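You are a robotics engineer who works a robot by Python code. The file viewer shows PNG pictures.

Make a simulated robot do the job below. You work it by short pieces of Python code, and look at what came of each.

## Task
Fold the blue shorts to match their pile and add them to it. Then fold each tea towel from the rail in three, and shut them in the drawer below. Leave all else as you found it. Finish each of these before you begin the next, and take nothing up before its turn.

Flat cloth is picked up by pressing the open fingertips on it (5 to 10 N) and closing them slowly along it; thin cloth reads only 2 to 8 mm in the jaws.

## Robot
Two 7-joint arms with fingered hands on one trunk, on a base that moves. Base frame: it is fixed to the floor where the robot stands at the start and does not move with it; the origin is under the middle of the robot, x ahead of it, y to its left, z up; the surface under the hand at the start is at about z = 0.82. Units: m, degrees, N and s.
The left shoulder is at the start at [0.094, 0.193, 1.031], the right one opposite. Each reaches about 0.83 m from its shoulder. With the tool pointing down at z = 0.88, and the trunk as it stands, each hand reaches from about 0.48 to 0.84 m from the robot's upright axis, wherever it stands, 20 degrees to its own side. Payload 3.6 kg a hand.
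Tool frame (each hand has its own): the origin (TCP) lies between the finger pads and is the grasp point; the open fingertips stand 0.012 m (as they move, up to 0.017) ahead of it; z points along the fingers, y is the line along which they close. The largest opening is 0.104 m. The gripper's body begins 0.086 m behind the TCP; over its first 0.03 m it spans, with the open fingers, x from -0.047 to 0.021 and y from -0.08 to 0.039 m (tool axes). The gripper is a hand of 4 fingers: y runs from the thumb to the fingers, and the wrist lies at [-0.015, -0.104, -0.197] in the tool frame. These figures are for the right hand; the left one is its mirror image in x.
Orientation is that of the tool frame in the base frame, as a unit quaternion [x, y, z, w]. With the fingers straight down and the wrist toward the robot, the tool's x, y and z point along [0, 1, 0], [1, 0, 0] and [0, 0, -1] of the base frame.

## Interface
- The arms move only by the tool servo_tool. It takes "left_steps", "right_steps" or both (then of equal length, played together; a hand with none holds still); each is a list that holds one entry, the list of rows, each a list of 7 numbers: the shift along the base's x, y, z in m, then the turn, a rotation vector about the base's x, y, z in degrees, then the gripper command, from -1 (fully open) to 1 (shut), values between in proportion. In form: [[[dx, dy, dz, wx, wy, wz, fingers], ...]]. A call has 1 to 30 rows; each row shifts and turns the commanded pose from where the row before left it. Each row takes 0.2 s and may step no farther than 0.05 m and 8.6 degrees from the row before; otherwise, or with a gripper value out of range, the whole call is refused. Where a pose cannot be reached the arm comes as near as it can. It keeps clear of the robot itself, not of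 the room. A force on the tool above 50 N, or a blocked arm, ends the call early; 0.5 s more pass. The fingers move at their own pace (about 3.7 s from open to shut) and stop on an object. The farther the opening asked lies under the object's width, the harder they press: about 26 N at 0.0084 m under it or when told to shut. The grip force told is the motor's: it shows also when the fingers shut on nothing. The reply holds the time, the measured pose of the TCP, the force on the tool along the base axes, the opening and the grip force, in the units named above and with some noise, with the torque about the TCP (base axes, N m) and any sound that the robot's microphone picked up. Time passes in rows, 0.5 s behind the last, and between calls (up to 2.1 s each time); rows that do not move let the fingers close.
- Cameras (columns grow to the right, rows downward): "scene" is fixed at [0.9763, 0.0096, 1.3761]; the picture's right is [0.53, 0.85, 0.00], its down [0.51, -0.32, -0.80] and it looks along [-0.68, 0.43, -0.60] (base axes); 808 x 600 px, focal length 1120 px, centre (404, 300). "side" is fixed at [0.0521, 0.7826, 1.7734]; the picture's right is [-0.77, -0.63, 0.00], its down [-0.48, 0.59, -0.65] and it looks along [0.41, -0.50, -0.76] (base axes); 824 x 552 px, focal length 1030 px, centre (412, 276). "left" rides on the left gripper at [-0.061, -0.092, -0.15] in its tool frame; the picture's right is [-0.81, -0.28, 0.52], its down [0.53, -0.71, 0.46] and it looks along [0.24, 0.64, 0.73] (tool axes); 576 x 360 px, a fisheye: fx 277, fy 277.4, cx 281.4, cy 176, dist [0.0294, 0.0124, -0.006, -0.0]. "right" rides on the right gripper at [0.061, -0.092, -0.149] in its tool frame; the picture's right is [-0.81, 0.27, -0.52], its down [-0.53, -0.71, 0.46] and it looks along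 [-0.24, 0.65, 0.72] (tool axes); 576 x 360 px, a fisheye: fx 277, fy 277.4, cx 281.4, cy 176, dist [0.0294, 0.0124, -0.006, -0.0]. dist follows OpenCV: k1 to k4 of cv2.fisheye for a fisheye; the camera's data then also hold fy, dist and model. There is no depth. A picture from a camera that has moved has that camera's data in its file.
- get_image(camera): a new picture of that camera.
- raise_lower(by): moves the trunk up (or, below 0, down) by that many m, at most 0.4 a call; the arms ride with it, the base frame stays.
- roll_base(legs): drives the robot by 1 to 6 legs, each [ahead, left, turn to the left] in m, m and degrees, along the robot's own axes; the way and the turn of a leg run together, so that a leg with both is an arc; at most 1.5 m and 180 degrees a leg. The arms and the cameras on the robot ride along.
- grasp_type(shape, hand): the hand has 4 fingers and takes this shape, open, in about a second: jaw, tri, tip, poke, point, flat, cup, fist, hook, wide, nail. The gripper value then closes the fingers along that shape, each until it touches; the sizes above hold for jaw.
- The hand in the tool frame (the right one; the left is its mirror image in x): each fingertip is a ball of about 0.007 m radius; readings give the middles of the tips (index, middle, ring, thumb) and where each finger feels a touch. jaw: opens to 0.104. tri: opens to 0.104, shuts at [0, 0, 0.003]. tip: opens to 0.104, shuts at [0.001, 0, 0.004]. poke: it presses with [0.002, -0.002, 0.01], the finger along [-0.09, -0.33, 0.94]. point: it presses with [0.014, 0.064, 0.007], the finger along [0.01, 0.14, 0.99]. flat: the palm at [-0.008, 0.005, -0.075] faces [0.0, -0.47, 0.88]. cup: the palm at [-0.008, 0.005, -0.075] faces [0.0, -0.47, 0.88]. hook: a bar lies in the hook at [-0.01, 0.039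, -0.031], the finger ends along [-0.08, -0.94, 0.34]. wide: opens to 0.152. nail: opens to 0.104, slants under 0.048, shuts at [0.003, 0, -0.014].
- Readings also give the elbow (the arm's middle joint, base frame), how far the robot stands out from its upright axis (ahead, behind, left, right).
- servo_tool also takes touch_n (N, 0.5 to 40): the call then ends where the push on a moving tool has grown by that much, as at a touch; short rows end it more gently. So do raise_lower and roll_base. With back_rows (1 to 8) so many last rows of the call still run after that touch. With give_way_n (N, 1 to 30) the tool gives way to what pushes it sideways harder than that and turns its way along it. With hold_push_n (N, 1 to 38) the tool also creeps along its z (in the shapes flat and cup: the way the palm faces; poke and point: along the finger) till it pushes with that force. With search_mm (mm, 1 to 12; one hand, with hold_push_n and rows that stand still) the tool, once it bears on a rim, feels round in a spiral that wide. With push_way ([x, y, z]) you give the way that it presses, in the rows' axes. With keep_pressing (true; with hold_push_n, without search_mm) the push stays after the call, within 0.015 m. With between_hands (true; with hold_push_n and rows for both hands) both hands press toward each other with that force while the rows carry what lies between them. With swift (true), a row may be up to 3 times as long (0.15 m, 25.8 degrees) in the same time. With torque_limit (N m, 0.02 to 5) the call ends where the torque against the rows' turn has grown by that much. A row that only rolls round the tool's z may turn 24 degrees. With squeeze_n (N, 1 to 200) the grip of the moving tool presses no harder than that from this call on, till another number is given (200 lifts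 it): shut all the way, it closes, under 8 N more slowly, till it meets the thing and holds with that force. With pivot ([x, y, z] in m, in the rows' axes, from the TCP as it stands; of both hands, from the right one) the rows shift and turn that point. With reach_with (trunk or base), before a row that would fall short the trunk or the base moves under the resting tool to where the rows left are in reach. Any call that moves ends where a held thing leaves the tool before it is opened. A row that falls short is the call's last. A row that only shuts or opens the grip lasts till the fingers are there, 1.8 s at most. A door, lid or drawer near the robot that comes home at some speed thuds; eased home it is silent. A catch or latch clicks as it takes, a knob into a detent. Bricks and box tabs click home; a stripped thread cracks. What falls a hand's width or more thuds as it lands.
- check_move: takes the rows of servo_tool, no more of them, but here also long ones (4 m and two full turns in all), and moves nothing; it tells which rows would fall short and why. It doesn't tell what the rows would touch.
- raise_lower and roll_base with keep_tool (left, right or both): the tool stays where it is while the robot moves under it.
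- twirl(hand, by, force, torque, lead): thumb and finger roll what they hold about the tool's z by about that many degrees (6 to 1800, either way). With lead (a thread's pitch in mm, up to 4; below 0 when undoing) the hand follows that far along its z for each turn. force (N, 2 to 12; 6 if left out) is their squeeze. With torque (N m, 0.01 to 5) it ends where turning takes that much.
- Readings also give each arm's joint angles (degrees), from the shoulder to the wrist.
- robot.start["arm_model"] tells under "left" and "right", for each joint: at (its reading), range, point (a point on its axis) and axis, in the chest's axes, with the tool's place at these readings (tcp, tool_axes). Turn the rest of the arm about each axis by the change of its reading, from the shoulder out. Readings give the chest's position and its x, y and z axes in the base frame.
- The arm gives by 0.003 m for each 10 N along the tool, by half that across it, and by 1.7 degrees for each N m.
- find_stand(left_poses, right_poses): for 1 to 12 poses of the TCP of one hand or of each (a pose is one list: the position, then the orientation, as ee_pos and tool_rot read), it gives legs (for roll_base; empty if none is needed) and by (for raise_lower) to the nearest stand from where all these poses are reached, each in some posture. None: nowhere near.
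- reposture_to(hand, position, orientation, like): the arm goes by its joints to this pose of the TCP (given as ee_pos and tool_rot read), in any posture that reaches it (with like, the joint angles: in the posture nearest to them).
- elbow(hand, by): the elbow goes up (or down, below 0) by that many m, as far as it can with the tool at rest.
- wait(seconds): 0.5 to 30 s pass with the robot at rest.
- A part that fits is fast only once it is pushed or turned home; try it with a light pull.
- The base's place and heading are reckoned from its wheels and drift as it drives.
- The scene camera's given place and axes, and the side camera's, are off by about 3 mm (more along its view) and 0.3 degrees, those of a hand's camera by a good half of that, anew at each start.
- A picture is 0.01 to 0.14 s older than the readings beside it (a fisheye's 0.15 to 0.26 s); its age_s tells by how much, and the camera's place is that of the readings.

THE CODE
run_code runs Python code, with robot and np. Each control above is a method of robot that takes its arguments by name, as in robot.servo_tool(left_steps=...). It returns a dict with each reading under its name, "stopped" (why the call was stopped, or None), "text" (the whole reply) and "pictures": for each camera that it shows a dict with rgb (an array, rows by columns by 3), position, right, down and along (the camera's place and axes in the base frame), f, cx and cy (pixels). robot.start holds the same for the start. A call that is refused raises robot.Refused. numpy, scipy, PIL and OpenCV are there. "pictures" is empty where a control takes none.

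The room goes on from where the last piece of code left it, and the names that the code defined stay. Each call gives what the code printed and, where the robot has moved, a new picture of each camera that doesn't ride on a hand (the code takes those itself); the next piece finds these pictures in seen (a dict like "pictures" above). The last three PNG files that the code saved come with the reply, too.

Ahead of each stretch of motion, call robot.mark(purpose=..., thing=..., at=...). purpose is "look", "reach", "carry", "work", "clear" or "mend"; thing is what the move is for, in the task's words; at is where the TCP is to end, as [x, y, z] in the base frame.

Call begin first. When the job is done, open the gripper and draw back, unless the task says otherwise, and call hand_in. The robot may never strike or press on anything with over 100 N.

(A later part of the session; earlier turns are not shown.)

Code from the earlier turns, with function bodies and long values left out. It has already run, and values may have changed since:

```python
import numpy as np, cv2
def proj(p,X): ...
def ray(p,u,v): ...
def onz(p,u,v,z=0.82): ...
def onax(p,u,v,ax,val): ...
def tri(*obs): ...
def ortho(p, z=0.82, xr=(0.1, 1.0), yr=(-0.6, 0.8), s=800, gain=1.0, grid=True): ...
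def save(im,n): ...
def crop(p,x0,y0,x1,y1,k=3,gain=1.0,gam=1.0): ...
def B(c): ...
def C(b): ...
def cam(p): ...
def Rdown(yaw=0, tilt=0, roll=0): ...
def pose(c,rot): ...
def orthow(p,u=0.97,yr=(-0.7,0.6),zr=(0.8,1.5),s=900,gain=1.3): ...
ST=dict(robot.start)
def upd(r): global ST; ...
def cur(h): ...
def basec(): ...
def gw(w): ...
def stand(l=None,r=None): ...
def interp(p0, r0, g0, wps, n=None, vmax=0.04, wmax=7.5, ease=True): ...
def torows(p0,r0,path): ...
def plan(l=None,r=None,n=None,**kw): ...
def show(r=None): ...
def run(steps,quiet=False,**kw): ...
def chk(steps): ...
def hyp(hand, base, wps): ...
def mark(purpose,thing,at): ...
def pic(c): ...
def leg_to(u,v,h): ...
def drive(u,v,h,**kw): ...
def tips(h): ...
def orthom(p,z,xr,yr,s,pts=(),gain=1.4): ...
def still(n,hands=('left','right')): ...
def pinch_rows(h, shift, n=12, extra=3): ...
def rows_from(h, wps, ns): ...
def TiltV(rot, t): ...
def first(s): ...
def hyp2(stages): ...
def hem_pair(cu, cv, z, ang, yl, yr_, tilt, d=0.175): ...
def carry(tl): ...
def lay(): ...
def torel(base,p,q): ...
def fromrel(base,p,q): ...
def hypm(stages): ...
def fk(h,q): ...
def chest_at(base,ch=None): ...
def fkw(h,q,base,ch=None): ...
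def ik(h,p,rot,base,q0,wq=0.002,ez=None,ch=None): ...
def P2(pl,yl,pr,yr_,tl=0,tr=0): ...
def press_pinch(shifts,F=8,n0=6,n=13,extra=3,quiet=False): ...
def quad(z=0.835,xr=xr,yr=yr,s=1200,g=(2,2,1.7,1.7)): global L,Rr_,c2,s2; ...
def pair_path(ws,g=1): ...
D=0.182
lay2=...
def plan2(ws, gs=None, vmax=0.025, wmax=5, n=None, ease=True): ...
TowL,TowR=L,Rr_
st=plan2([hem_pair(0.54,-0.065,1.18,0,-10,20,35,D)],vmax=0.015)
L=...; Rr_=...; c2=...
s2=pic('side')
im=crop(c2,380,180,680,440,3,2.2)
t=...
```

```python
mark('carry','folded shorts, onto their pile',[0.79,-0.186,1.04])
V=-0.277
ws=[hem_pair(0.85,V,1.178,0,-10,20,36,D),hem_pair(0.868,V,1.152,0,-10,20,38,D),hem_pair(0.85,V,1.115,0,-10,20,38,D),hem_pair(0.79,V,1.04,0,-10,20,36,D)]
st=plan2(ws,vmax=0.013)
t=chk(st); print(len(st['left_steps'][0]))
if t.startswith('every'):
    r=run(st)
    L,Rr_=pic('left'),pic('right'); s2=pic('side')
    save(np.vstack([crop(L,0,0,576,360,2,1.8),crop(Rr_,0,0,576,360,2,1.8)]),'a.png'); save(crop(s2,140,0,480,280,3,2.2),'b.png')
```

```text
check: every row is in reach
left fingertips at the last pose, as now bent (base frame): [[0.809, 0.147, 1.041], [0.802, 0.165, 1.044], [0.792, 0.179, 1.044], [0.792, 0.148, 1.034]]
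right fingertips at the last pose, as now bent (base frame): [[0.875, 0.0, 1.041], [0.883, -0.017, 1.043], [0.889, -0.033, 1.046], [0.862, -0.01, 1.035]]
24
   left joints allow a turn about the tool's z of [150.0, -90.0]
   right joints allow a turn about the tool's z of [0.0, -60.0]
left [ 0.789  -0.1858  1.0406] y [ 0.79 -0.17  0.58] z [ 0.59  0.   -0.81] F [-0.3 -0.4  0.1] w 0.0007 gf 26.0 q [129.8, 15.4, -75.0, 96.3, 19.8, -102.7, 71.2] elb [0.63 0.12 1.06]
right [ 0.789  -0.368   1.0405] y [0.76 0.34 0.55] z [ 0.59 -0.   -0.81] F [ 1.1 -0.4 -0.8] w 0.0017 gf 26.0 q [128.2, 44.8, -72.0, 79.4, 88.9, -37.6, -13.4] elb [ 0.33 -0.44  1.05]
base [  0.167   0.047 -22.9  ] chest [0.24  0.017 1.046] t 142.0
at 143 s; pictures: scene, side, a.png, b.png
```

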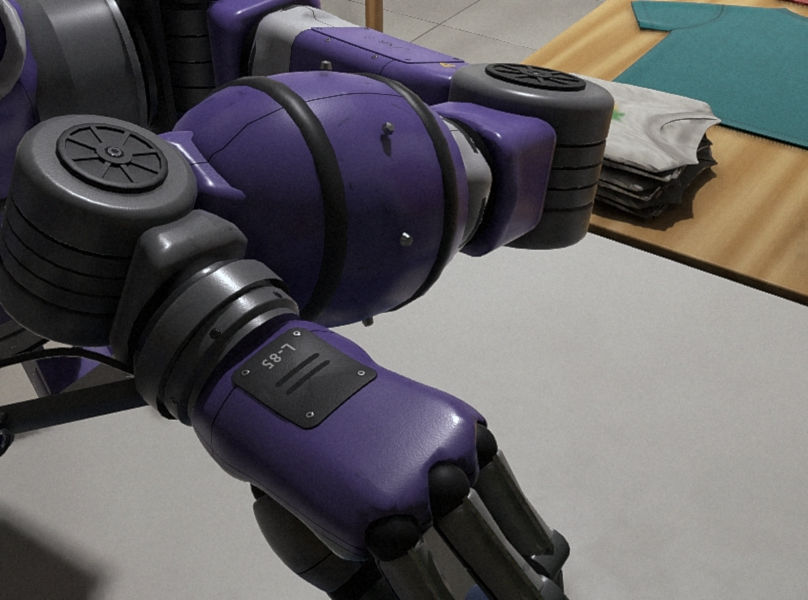

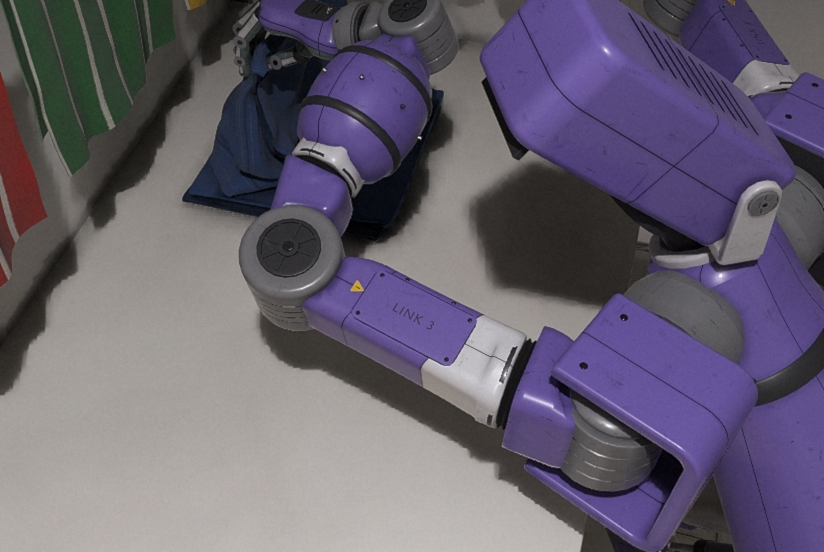

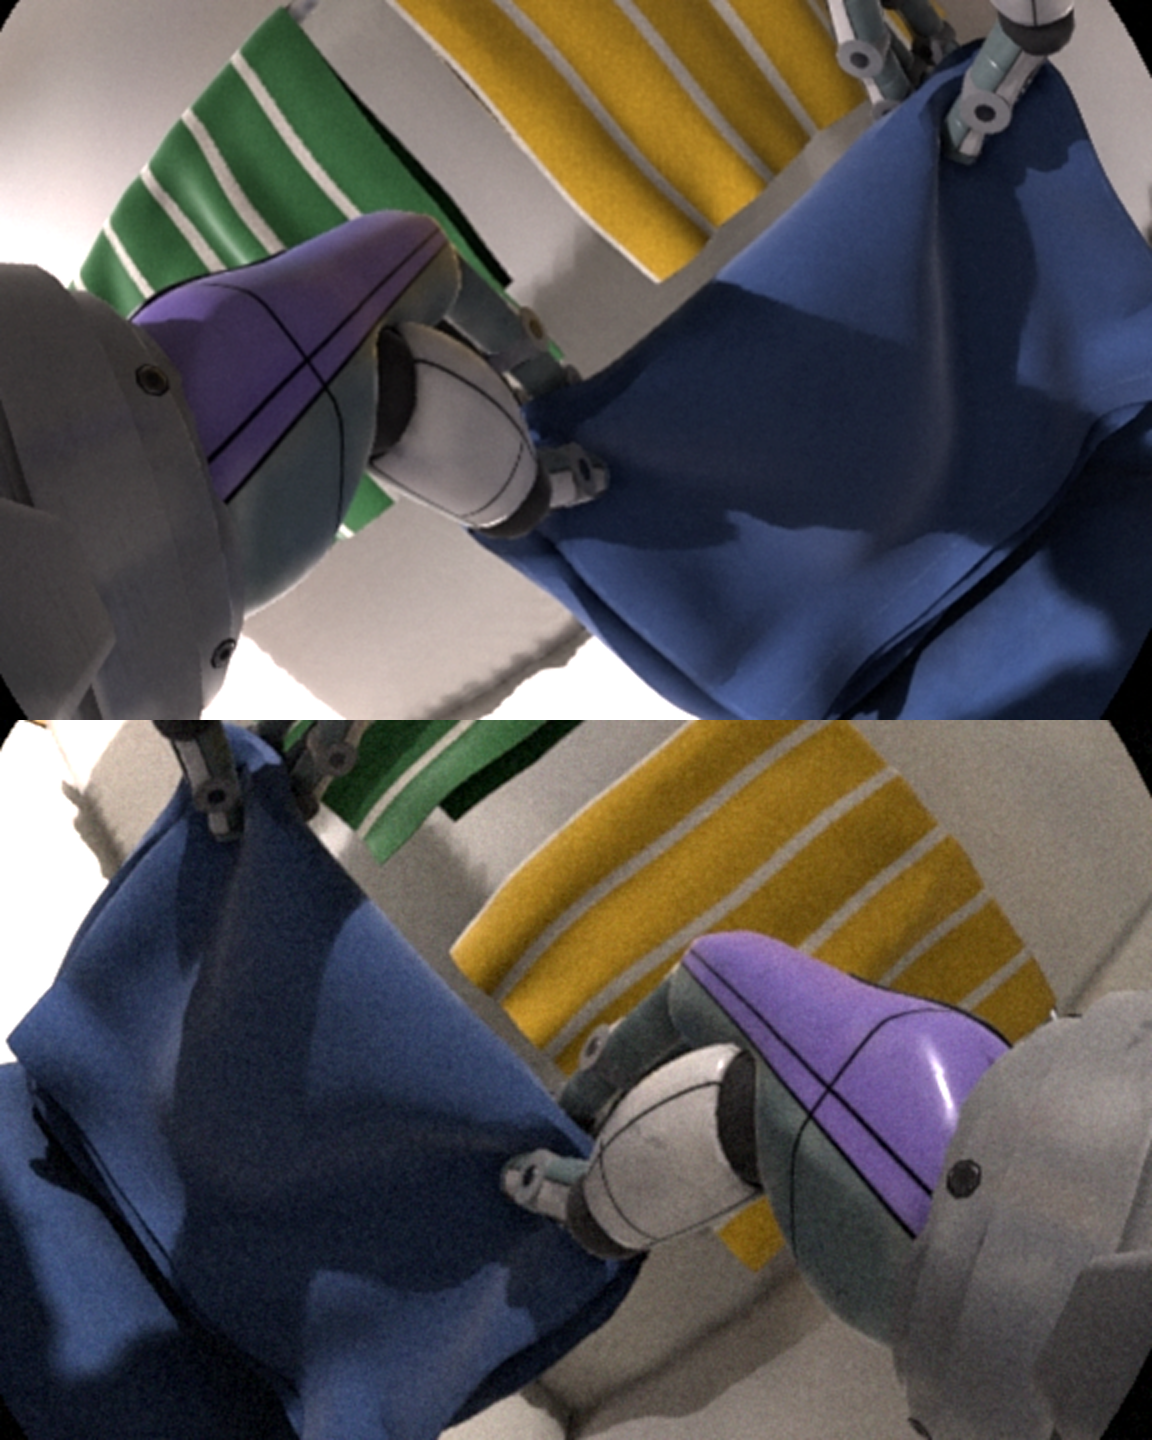

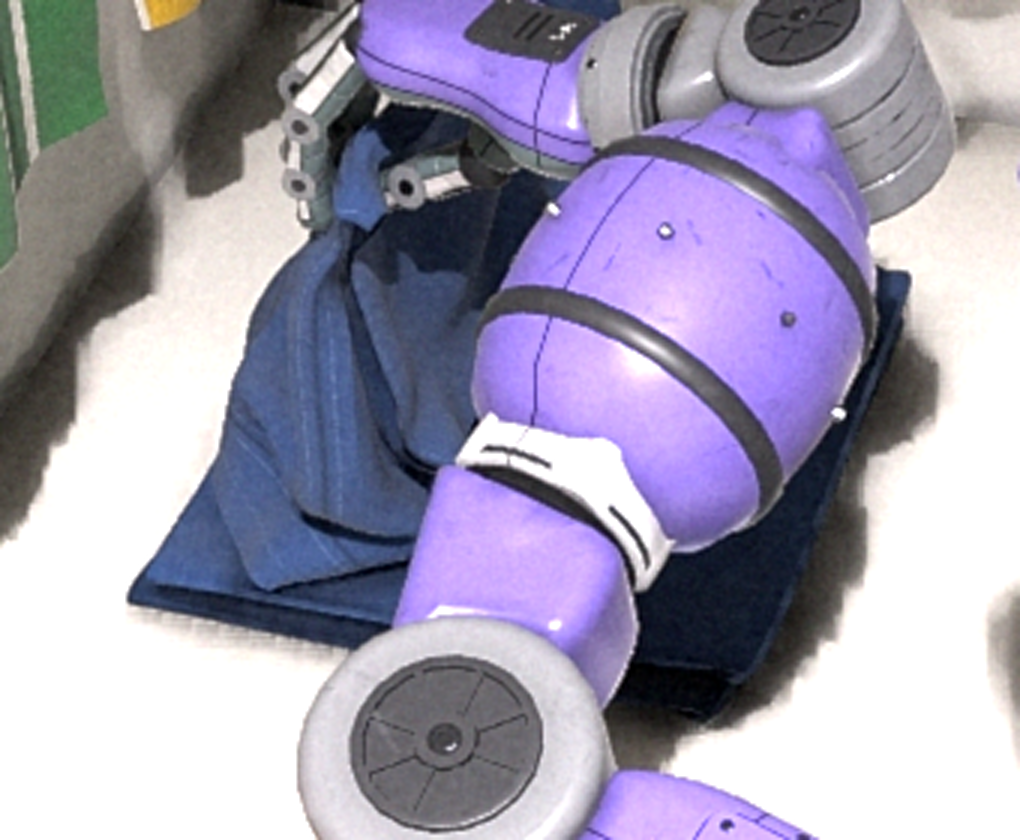

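```python
for nm,uv in [('corner',(228.3,196)),('far',(211.7,156.7)),('kink',(243,173)),('foldedge',(278,187)),('pile corner',(189.5,193))]:
    print(nm,onz(s2,*uv,0.853).round(3))
acc=np.mean([pic('side')['rgb'].astype(float) for _ in range(4)],0); sA=dict(s2); sA['rgb']=acc.astype(np.uint8)
save(crop(sA,170,40,320,230,6,3.0),'a.png')
```

```text
corner [ 0.836 -0.138  0.853]
far [ 0.884 -0.2    0.853]
kink [ 0.833 -0.182  0.853]
foldedge [ 0.781 -0.17   0.853]
pile corner [ 0.885 -0.13   0.853]
at 143 s; pictures: a.png
```

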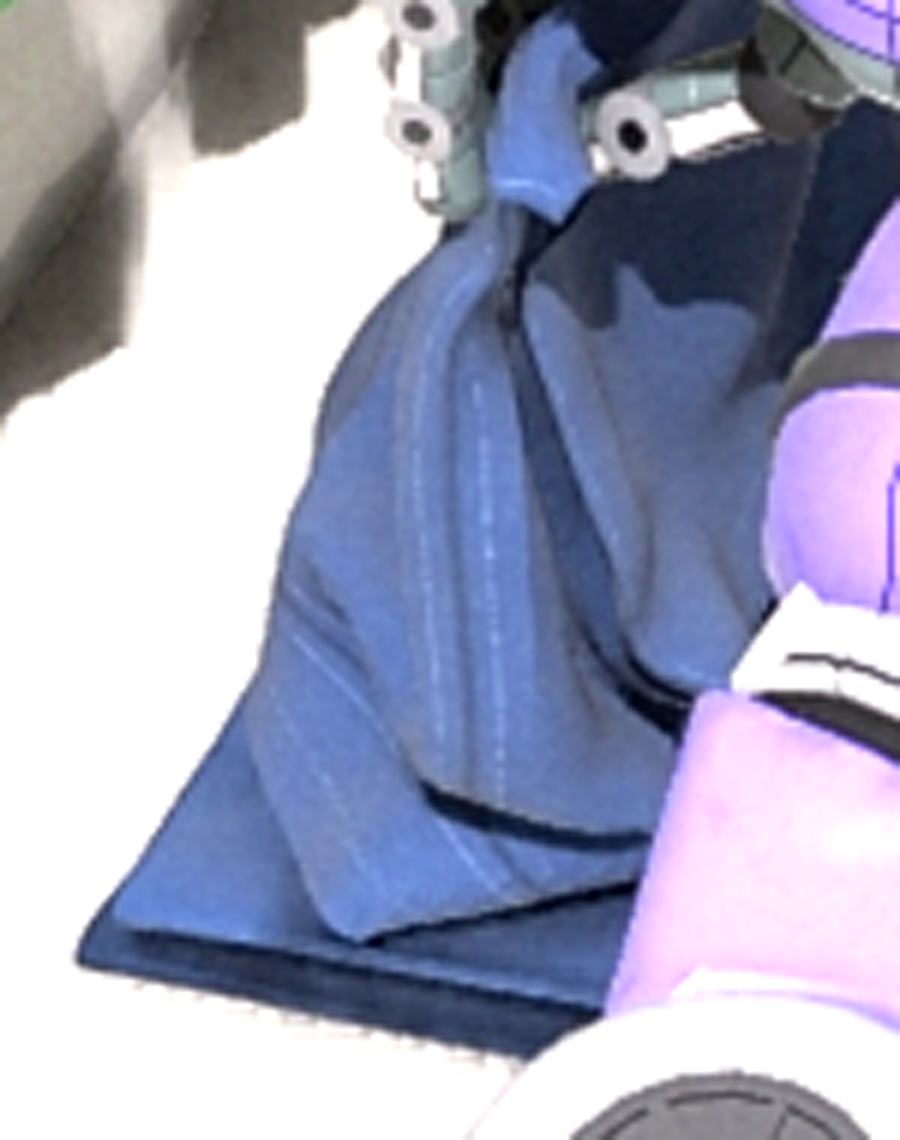

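```python
def skew(w,du,dz):
    return (w[0]+[du,0,dz],w[1],w[2],w[3])
mark('mend','folded shorts, set the waistband down again',[0.91,-0.186,1.16])
ws=[hem_pair(0.84,V,1.12,0,-10,16,40,D),skew(hem_pair(0.872,V,1.172,0,-10,12,46,D),0.01,0),skew(hem_pair(0.885,V,1.165,0,-10,10,48,D),0.02,-0.008)]
st=plan2(ws,vmax=0.014)
t=chk(st); print(len(st['left_steps'][0]))
if t.startswith('every'):
    r=run(st)
    L,Rr_=pic('left'),pic('right'); s2=pic('side')
    save(np.vstack([crop(L,0,0,576,360,2,1.8),crop(Rr_,0,0,576,360,2,1.8)]),'a.png'); save(crop(s2,100,0,380,250,4,2.6),'b.png')
```

```text
check: every row is in reach
left fingertips at the last pose, as now bent (base frame): [[0.915, 0.193, 1.16], [0.908, 0.212, 1.162], [0.897, 0.226, 1.162], [0.899, 0.195, 1.149]]
right fingertips at the last pose, as now bent (base frame): [[0.964, 0.038, 1.169], [0.969, 0.02, 1.169], [0.973, 0.003, 1.169], [0.951, 0.031, 1.159]]
18
   left joints allow a turn about the tool's z of [90.0, -50.0]
   right joints allow a turn about the tool's z of [0.0, 0.0]
left [ 0.9057 -0.1859  1.1569] y [ 0.66 -0.17  0.73] z [ 0.74 -0.01 -0.67] F [-0.6 -0.9 -0.3] w 0.0007 gf 25.4 q [138.9, 12.4, -74.3, 68.2, 16.2, -78.1, 59.5] elb [0.62 0.11 1.11]
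right [ 0.8843 -0.3674  1.1657] y [0.66 0.17 0.73] z [ 0.75  0.   -0.67] F [ 1.2  0.3 -1.4] w 0.0017 gf 26.0 q [136.9, 23.1, -66.1, 46.4, 89.0, -32.7, -18.0] elb [ 0.41 -0.37  1.1 ]
base [  0.167   0.047 -22.9  ] chest [0.24  0.016 1.044] t 148.0
at 149 s; pictures: scene, side, a.png, b.png
```

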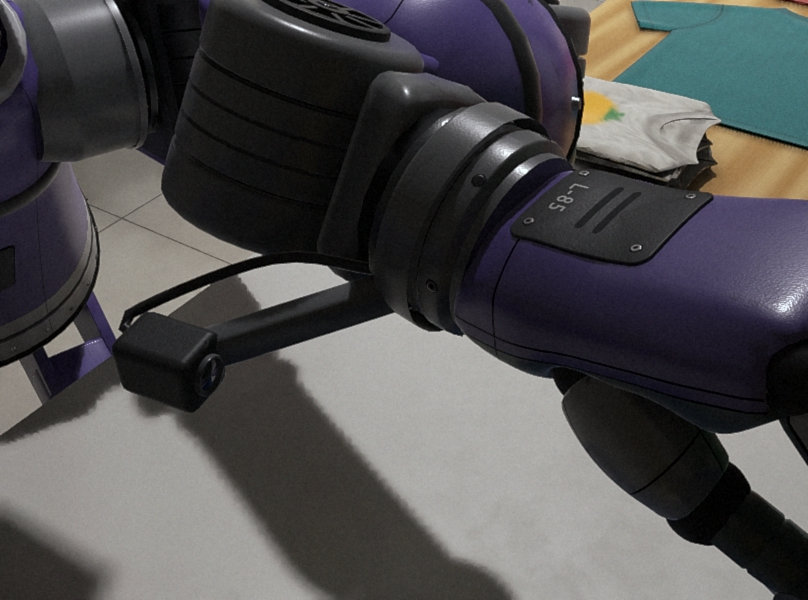

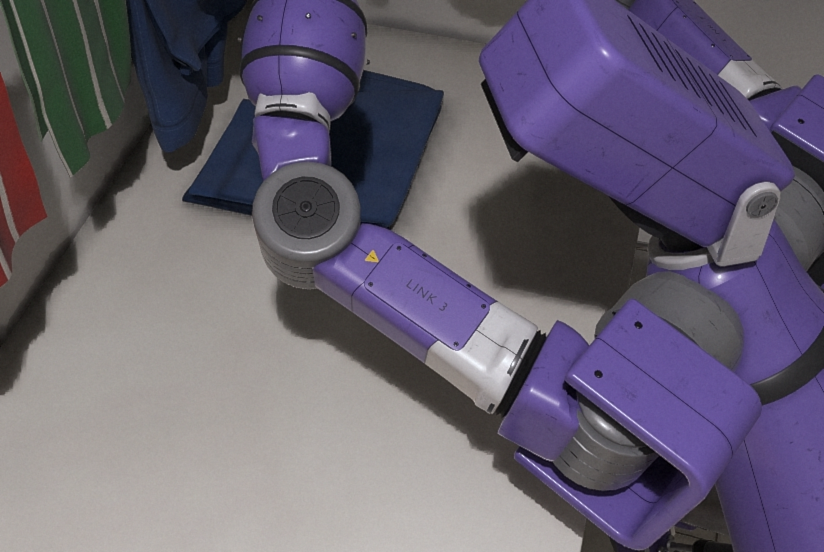

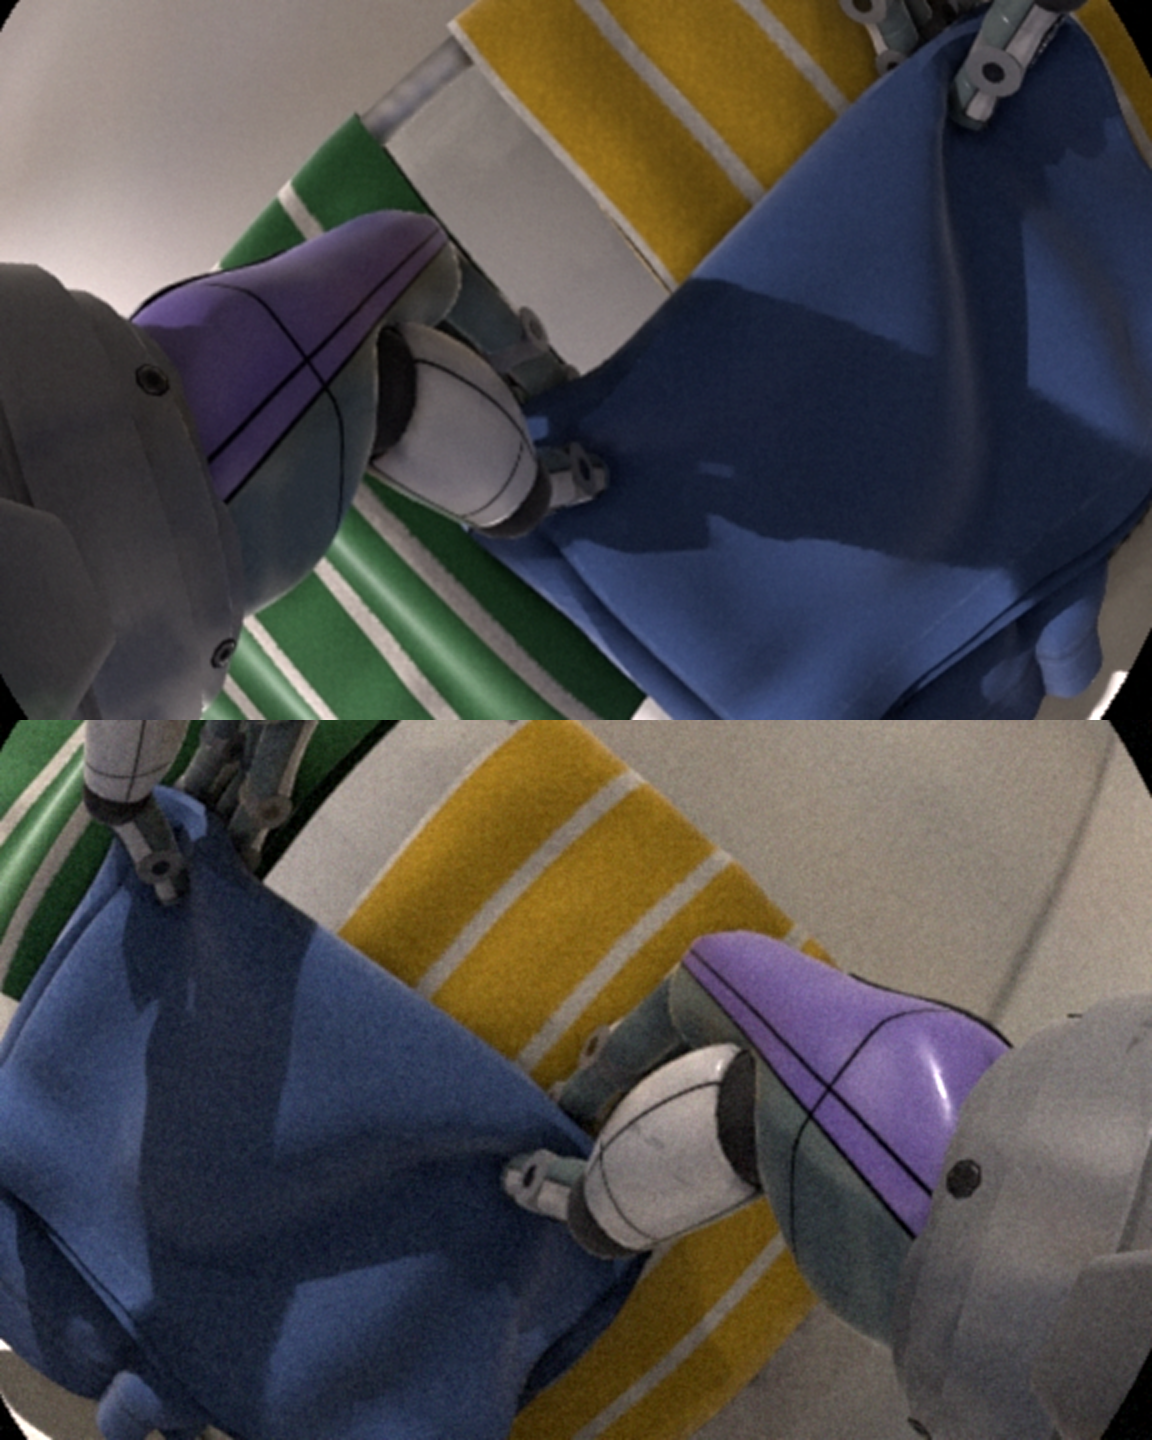

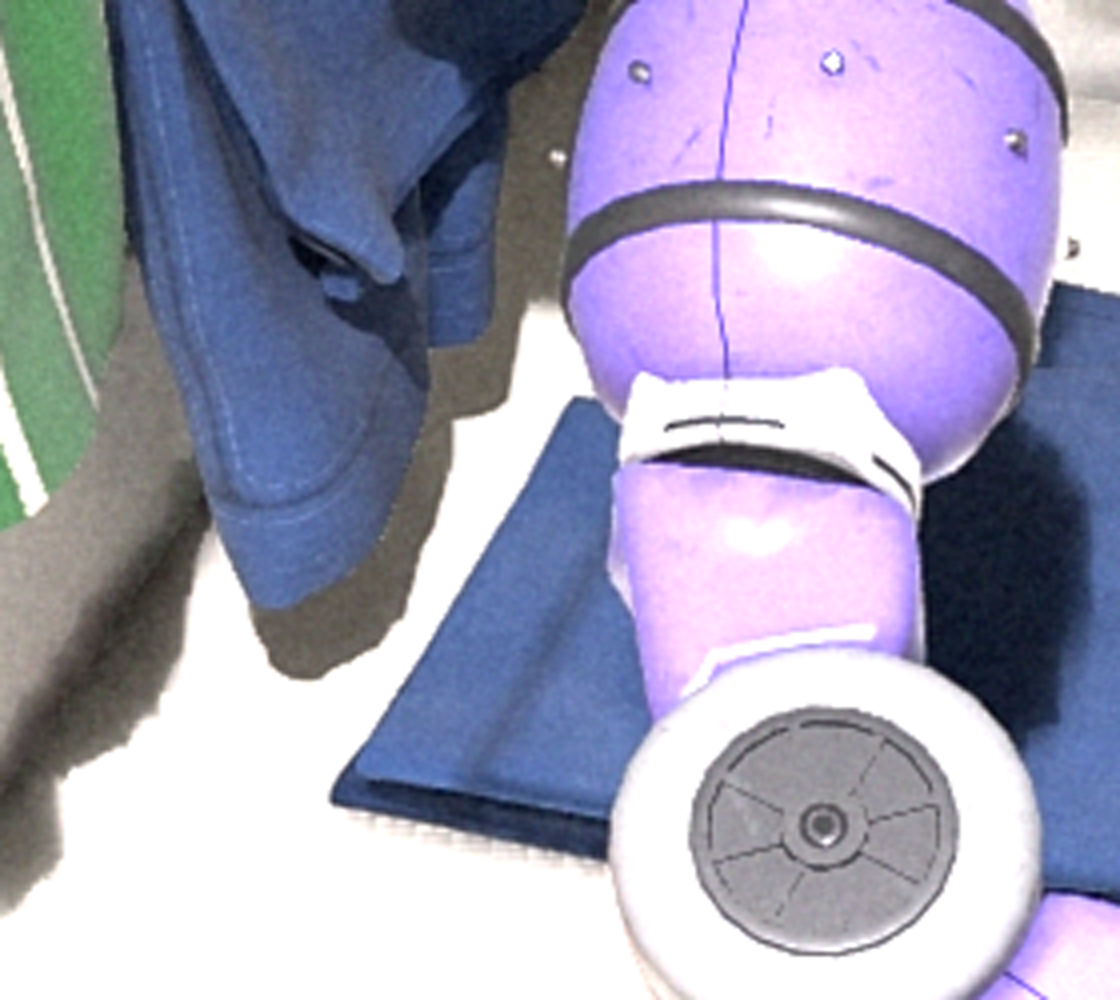

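```python
for z in (0.86,0.875,0.89): print(z,onz(s2,168,152,z).round(3),onz(s2,217,86,z).round(3))
print('shadow',onz(s2,178,169,0.82).round(3))
mark('carry','folded shorts, onto their pile',[0.79,-0.18,1.03])
V=-0.272
ws=[skew(hem_pair(0.883,V,1.135,0,-10,10,46,D),0.012,-0.006),skew(hem_pair(0.835,V,1.112,0,-10,14,42,D),0.0,-0.004),hem_pair(0.803,V,1.075,0,-10,18,38,D),hem_pair(0.788,V,1.035,0,-10,20,36,D)]
st=plan2(ws,vmax=0.011)
t=chk(st); print(len(st['left_steps'][0]))
if t.startswith('every'):
    r=run(st)
    L,Rr_=pic('left'),pic('right'); s2=pic('side')
    save(np.vstack([crop(L,0,0,576,360,2,1.8),crop(Rr_,0,0,576,360,2,1.8)]),'a.png'); save(crop(s2,100,0,380,250,4,2.6),'b.png')
```

```text
0.86 [ 0.939 -0.187  0.86 ] [ 0.929 -0.33   0.86 ]
0.875 [ 0.929 -0.172  0.875] [ 0.92  -0.313  0.875]
0.89 [ 0.92  -0.158  0.89 ] [ 0.911 -0.296  0.89 ]
shadow [ 0.937 -0.198  0.82 ]
check: every row is in reach
left fingertips at the last pose, as now bent (base frame): [[0.806, 0.15, 1.036], [0.8, 0.169, 1.037], [0.788, 0.182, 1.039], [0.788, 0.151, 1.028]]
right fingertips at the last pose, as now bent (base frame): [[0.873, 0.005, 1.035], [0.88, -0.013, 1.037], [0.887, -0.029, 1.04], [0.859, -0.006, 1.029]]
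22
   left joints allow a turn about the tool's z of [150.0, -100.0]
   right joints allow a turn about the tool's z of [0.0, -60.0]
left [ 0.788  -0.1812  1.0348] y [ 0.8  -0.17  0.58] z [ 0.59 -0.   -0.81] F [-0.5 -0.8  0. ] w 0.0005 gf 26.2 q [129.6, 16.6, -75.1, 98.0, 20.3, -102.7, 71.6] elb [0.64 0.13 1.06]
right [ 0.789  -0.3624  1.0343] y [0.76 0.34 0.55] z [ 0.58 -0.   -0.81] F [ 1.4 -0.2 -1. ] w 0.0017 gf 26.1 q [128.6, 44.9, -73.3, 80.7, 87.5, -36.9, -11.2] elb [ 0.33 -0.44  1.05]
base [  0.167   0.047 -22.9  ] chest [0.24  0.017 1.044] t 154.1
at 155 s; pictures: scene, side, a.png, b.png
```

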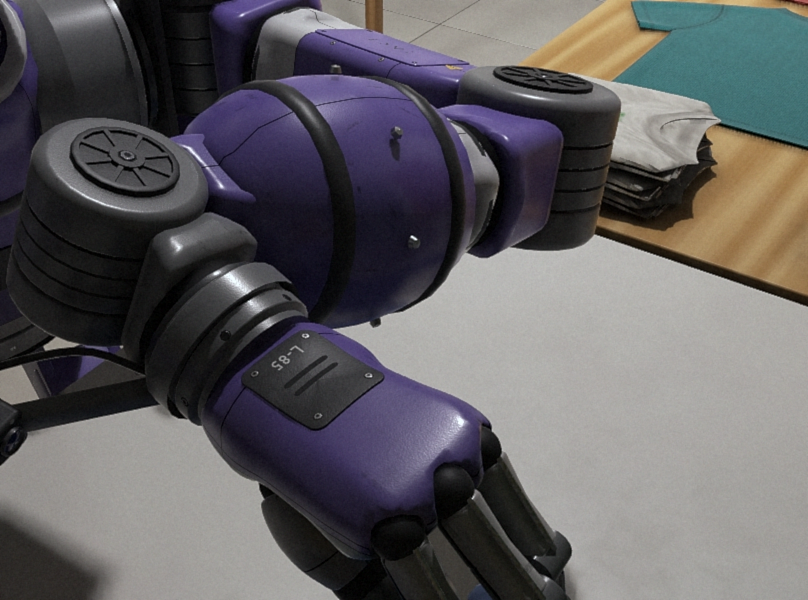

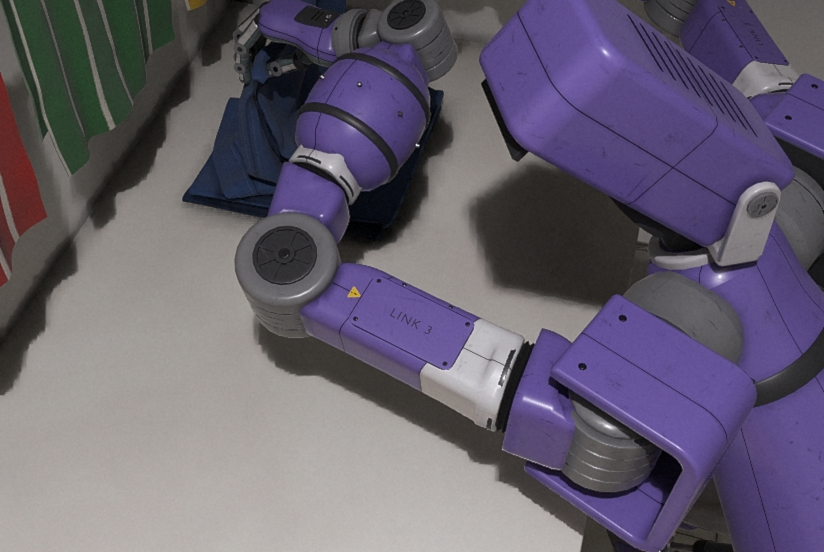

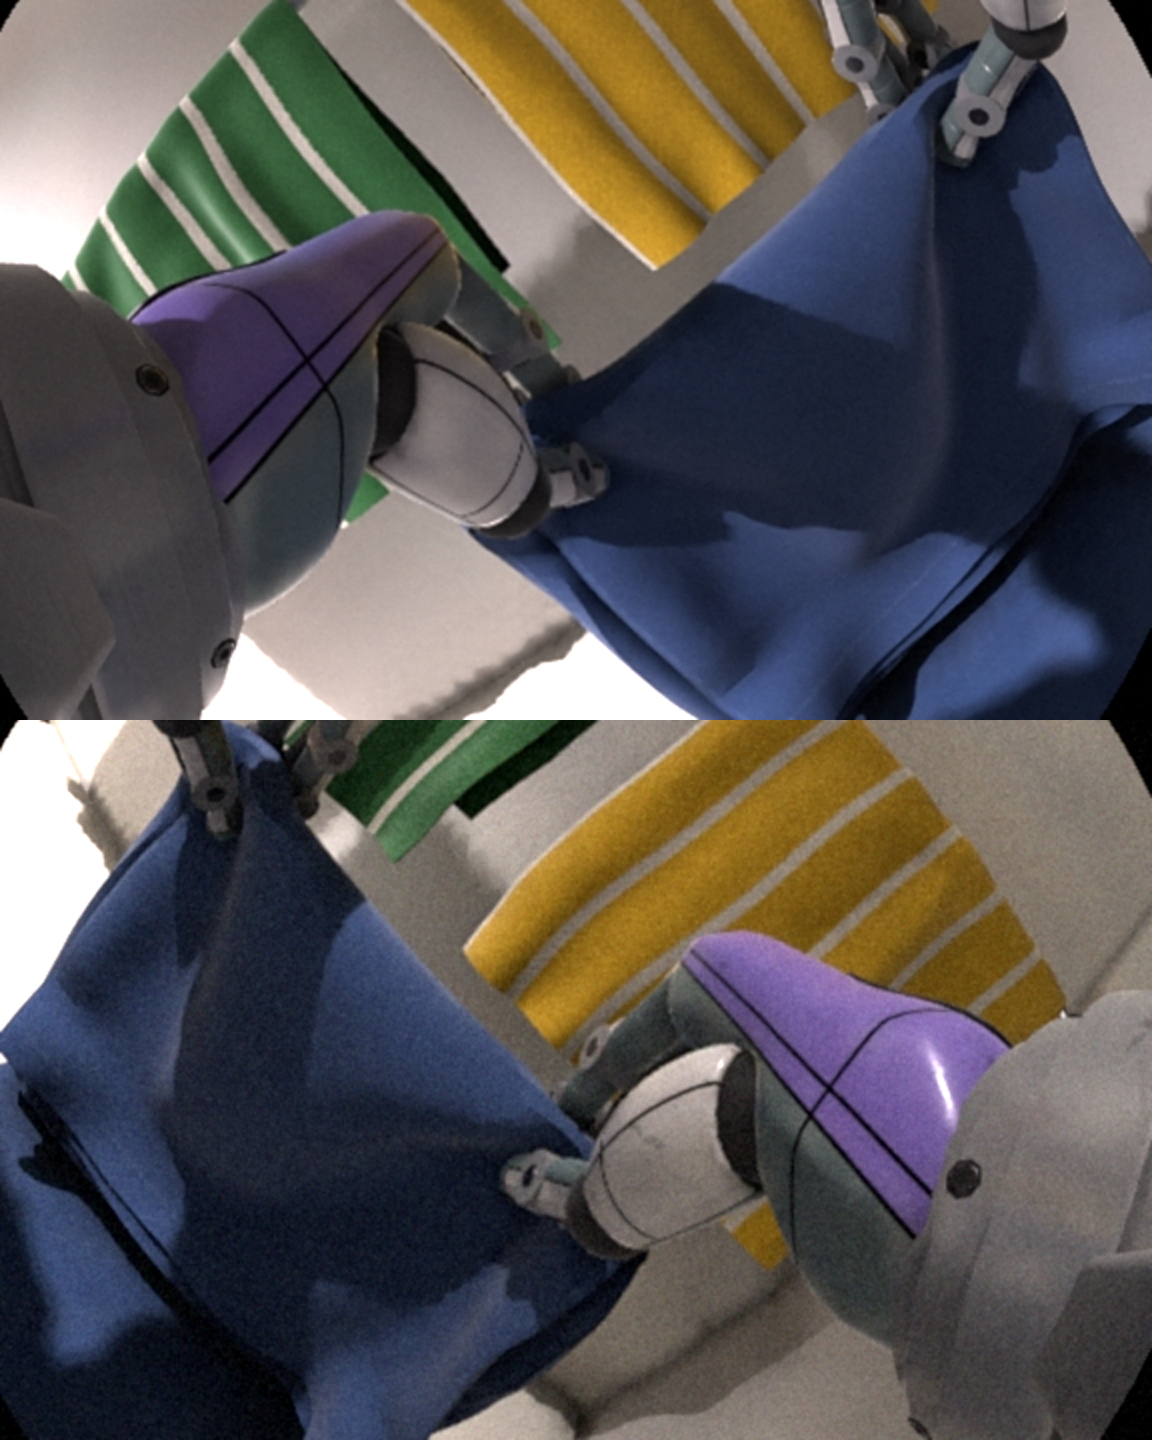

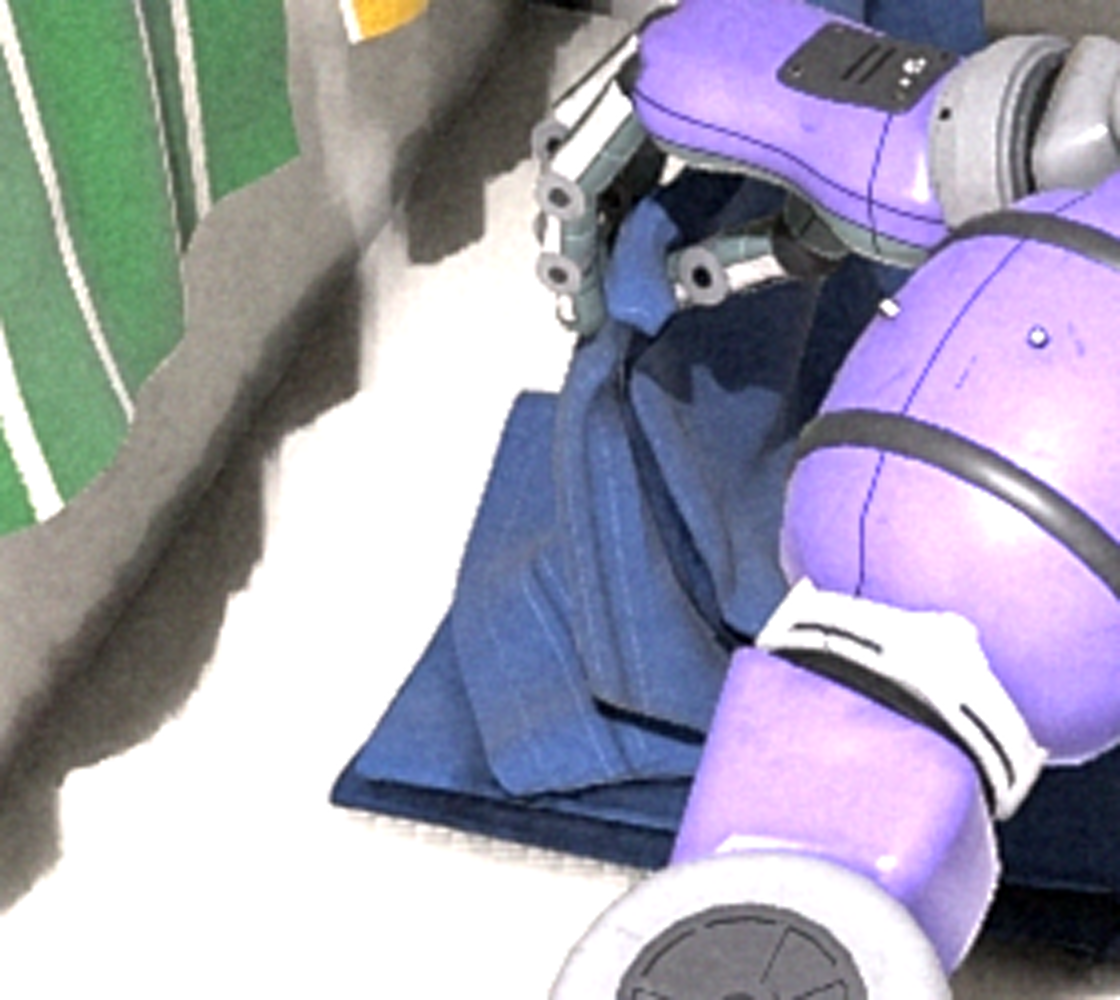

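```python
mark('carry','folded shorts, onto their pile',[0.642,-0.183,0.882])
V=-0.274
ws=[hem_pair(0.742,V,1.002,0,-10,20,34,D),hem_pair(0.688,V,0.945,0,-10,20,32,D),hem_pair(0.642,V,0.884,0,-10,20,30,D)]
st=plan2(ws,vmax=0.013)
t=chk(st); print(len(st['left_steps'][0]))
if t.startswith('every'):
    r=run(st)
    L,Rr_=pic('left'),pic('right'); s2=pic('side')
    save(np.vstack([crop(L,0,0,576,360,2,1.8),crop(Rr_,0,0,576,360,2,1.8)]),'a.png'); save(crop(s2,160,20,460,270,4,2.6),'b.png')
```

```text
check: every row is in reach
left fingertips at the last pose, as now bent (base frame): [[0.673, 0.089, 0.884], [0.667, 0.108, 0.886], [0.655, 0.121, 0.886], [0.655, 0.09, 0.878]]
right fingertips at the last pose, as now bent (base frame): [[0.74, -0.057, 0.883], [0.746, -0.076, 0.886], [0.754, -0.091, 0.888], [0.726, -0.068, 0.879]]
21
   left joints allow a turn about the tool's z of [270.0, -60.0]
   right joints allow a turn about the tool's z of [0.0, 0.0]
left [ 0.6421 -0.1827  0.8844] y [ 0.85 -0.17  0.5 ] z [ 0.5   0.   -0.86] F [-0.  -0.5  0.2] w 0.0007 gf 25.5 q [134.3, 7.3, -102.0, 117.4, 36.0, -115.2, 113.1] elb [0.62 0.08 1.07]
right [ 0.6419 -0.3651  0.8842] y [0.81 0.34 0.47] z [ 0.5   0.   -0.87] F [ 1.3 -0.7  0. ] w 0.0017 gf 25.8 q [114.0, 72.4, -80.2, 114.0, 73.8, -24.3, 2.6] elb [ 0.18 -0.48  1.01]
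base [  0.167   0.047 -22.9  ] chest [0.24  0.017 1.044] t 159.7
at 160 s; pictures: scene, side, a.png, b.png
```

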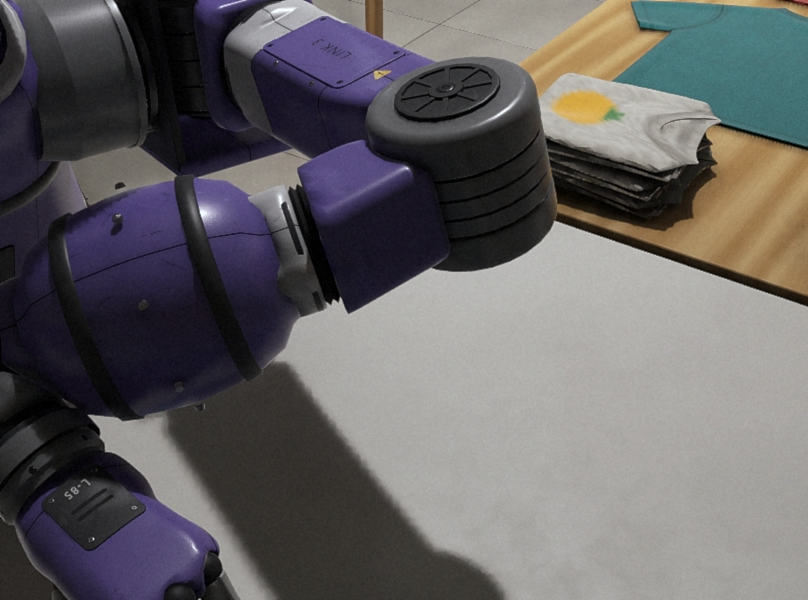

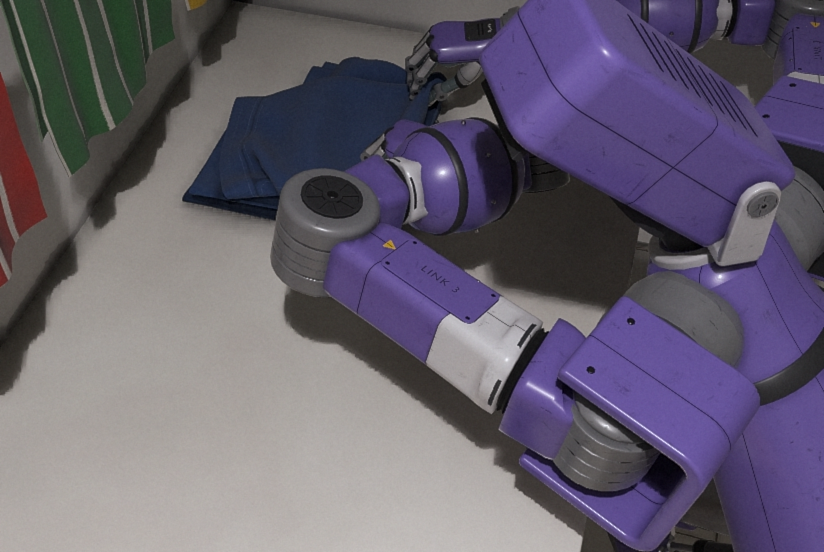

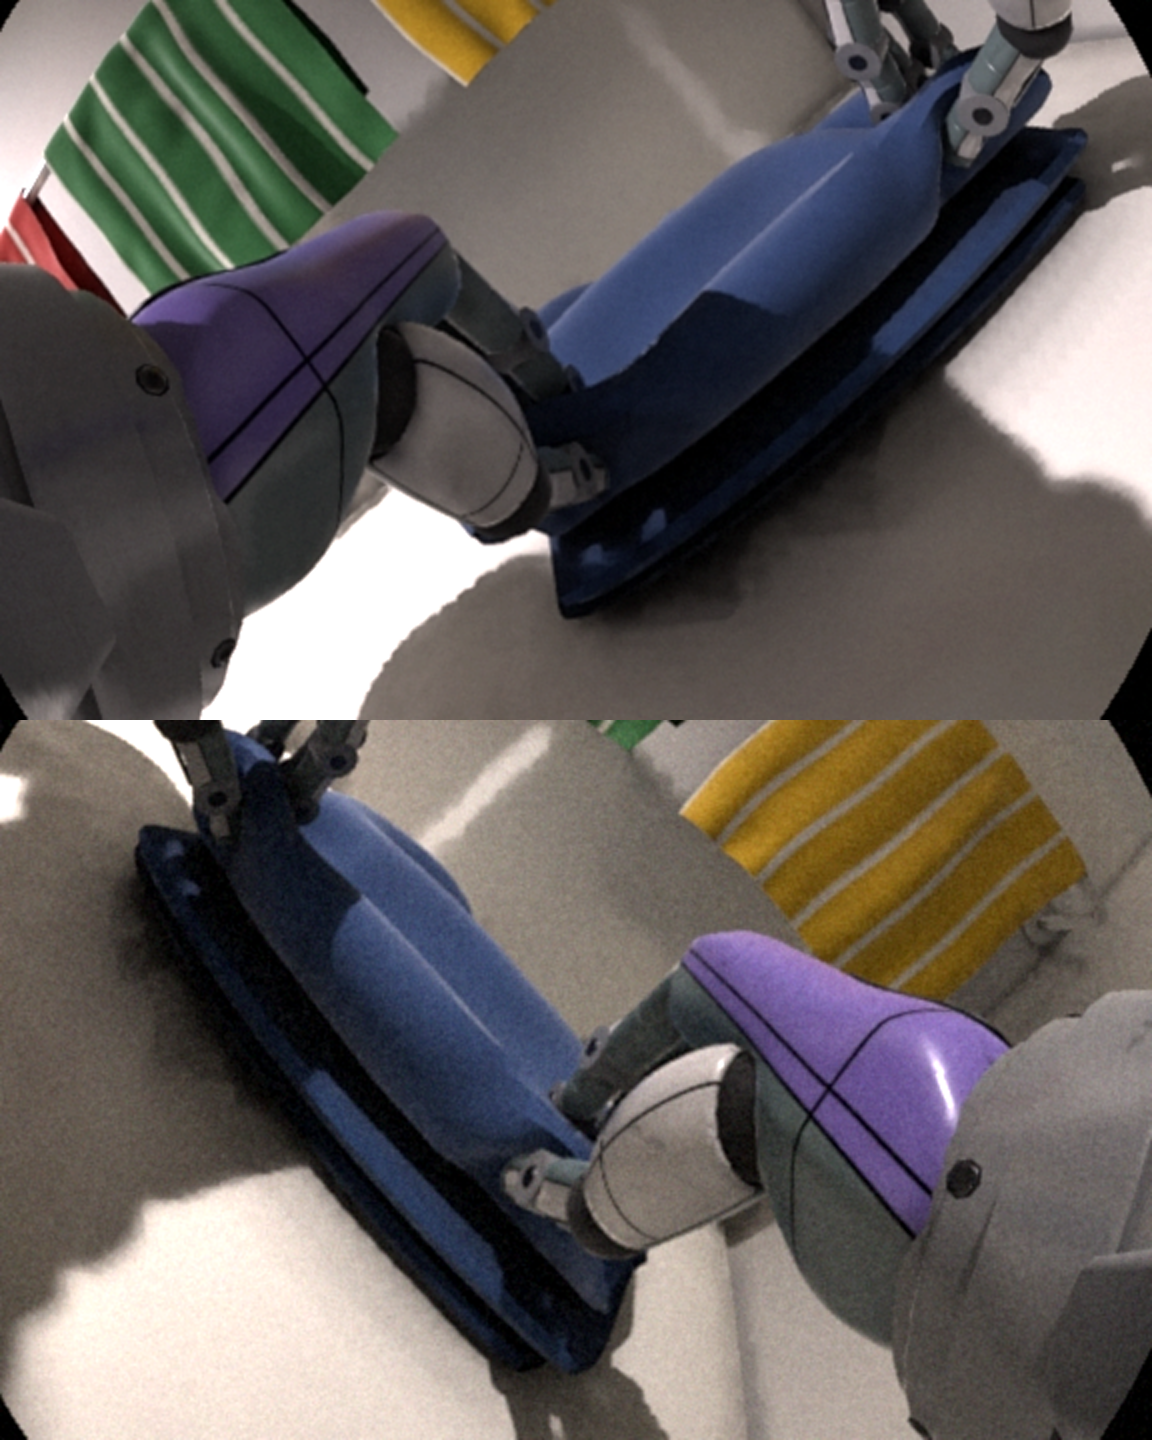

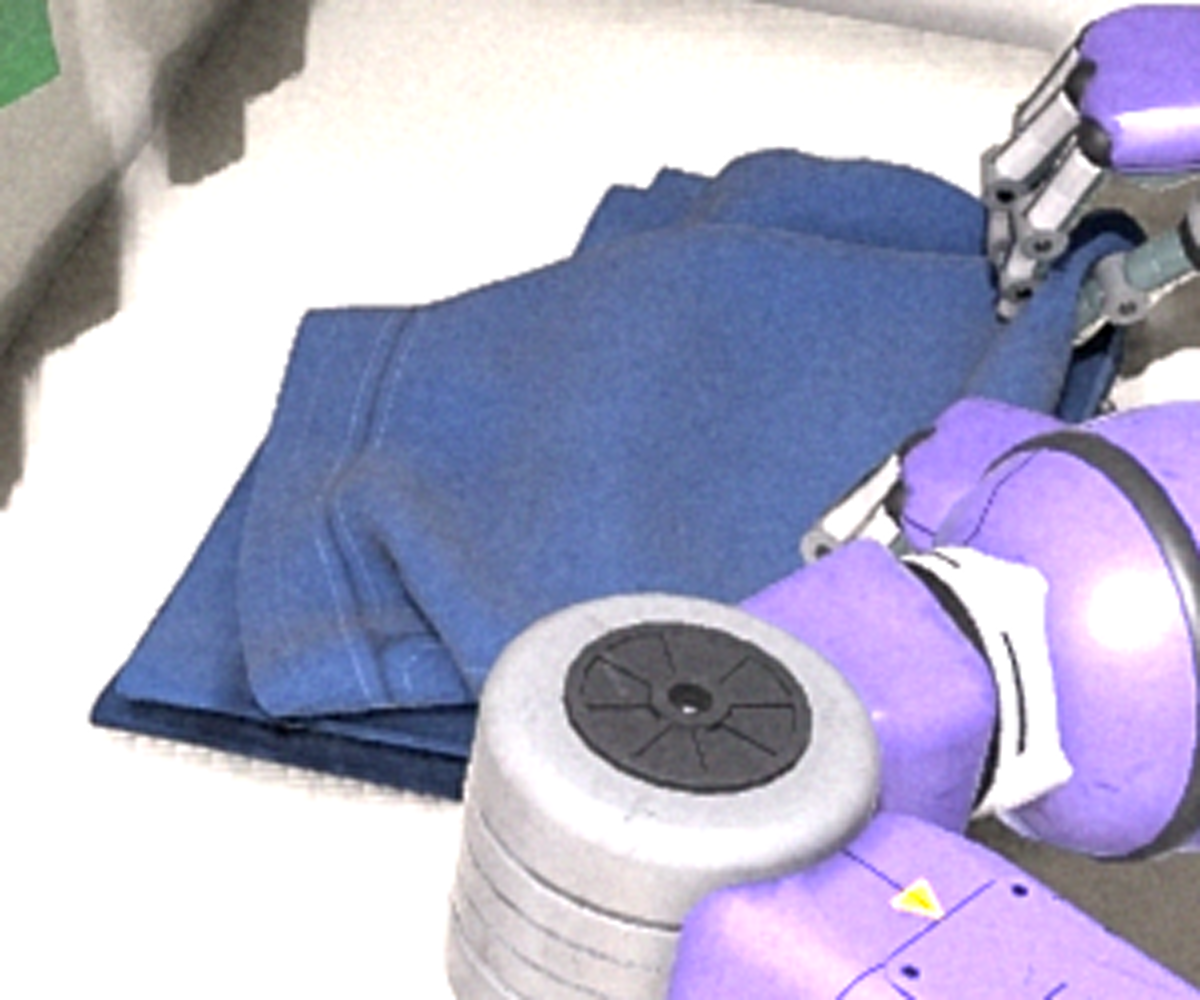

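```python
im=quad(z=0.86,xr=(0.55,0.98),yr=(-0.52,-0.04),s=1400)
save(im,'q.png')
save(np.clip(s2['rgb']*1.3,0,255).astype(np.uint8),'side.png')
save(np.clip(c2['rgb']*1.3,0,255).astype(np.uint8),'scene.png')
show()
print(tips('left').round(3),tips('right').round(3))
```

```text
left [ 0.6421 -0.1827  0.8844] y [ 0.85 -0.17  0.5 ] z [ 0.5   0.   -0.86] F [-0.  -0.5  0.2] w 0.0007 gf 25.5 q [134.3, 7.3, -102.0, 117.4, 36.0, -115.2, 113.1] elb [0.62 0.08 1.07]
right [ 0.6419 -0.3651  0.8842] y [0.81 0.34 0.47] z [ 0.5   0.   -0.87] F [ 1.3 -0.7  0. ] w 0.0017 gf 25.8 q [114.0, 72.4, -80.2, 114.0, 73.8, -24.3, 2.6] elb [ 0.18 -0.48  1.01]
base [  0.167   0.047 -22.9  ] chest [0.24  0.017 1.044] t 159.7
[[ 0.652 -0.193  0.885]
 [ 0.654 -0.174  0.886]
 [ 0.648 -0.156  0.887]
 [ 0.635 -0.184  0.878]] [[ 0.653 -0.353  0.883]
 [ 0.651 -0.373  0.886]
 [ 0.652 -0.39   0.888]
 [ 0.635 -0.357  0.879]]
at 160 s; pictures: q.png, side.png, scene.png
```

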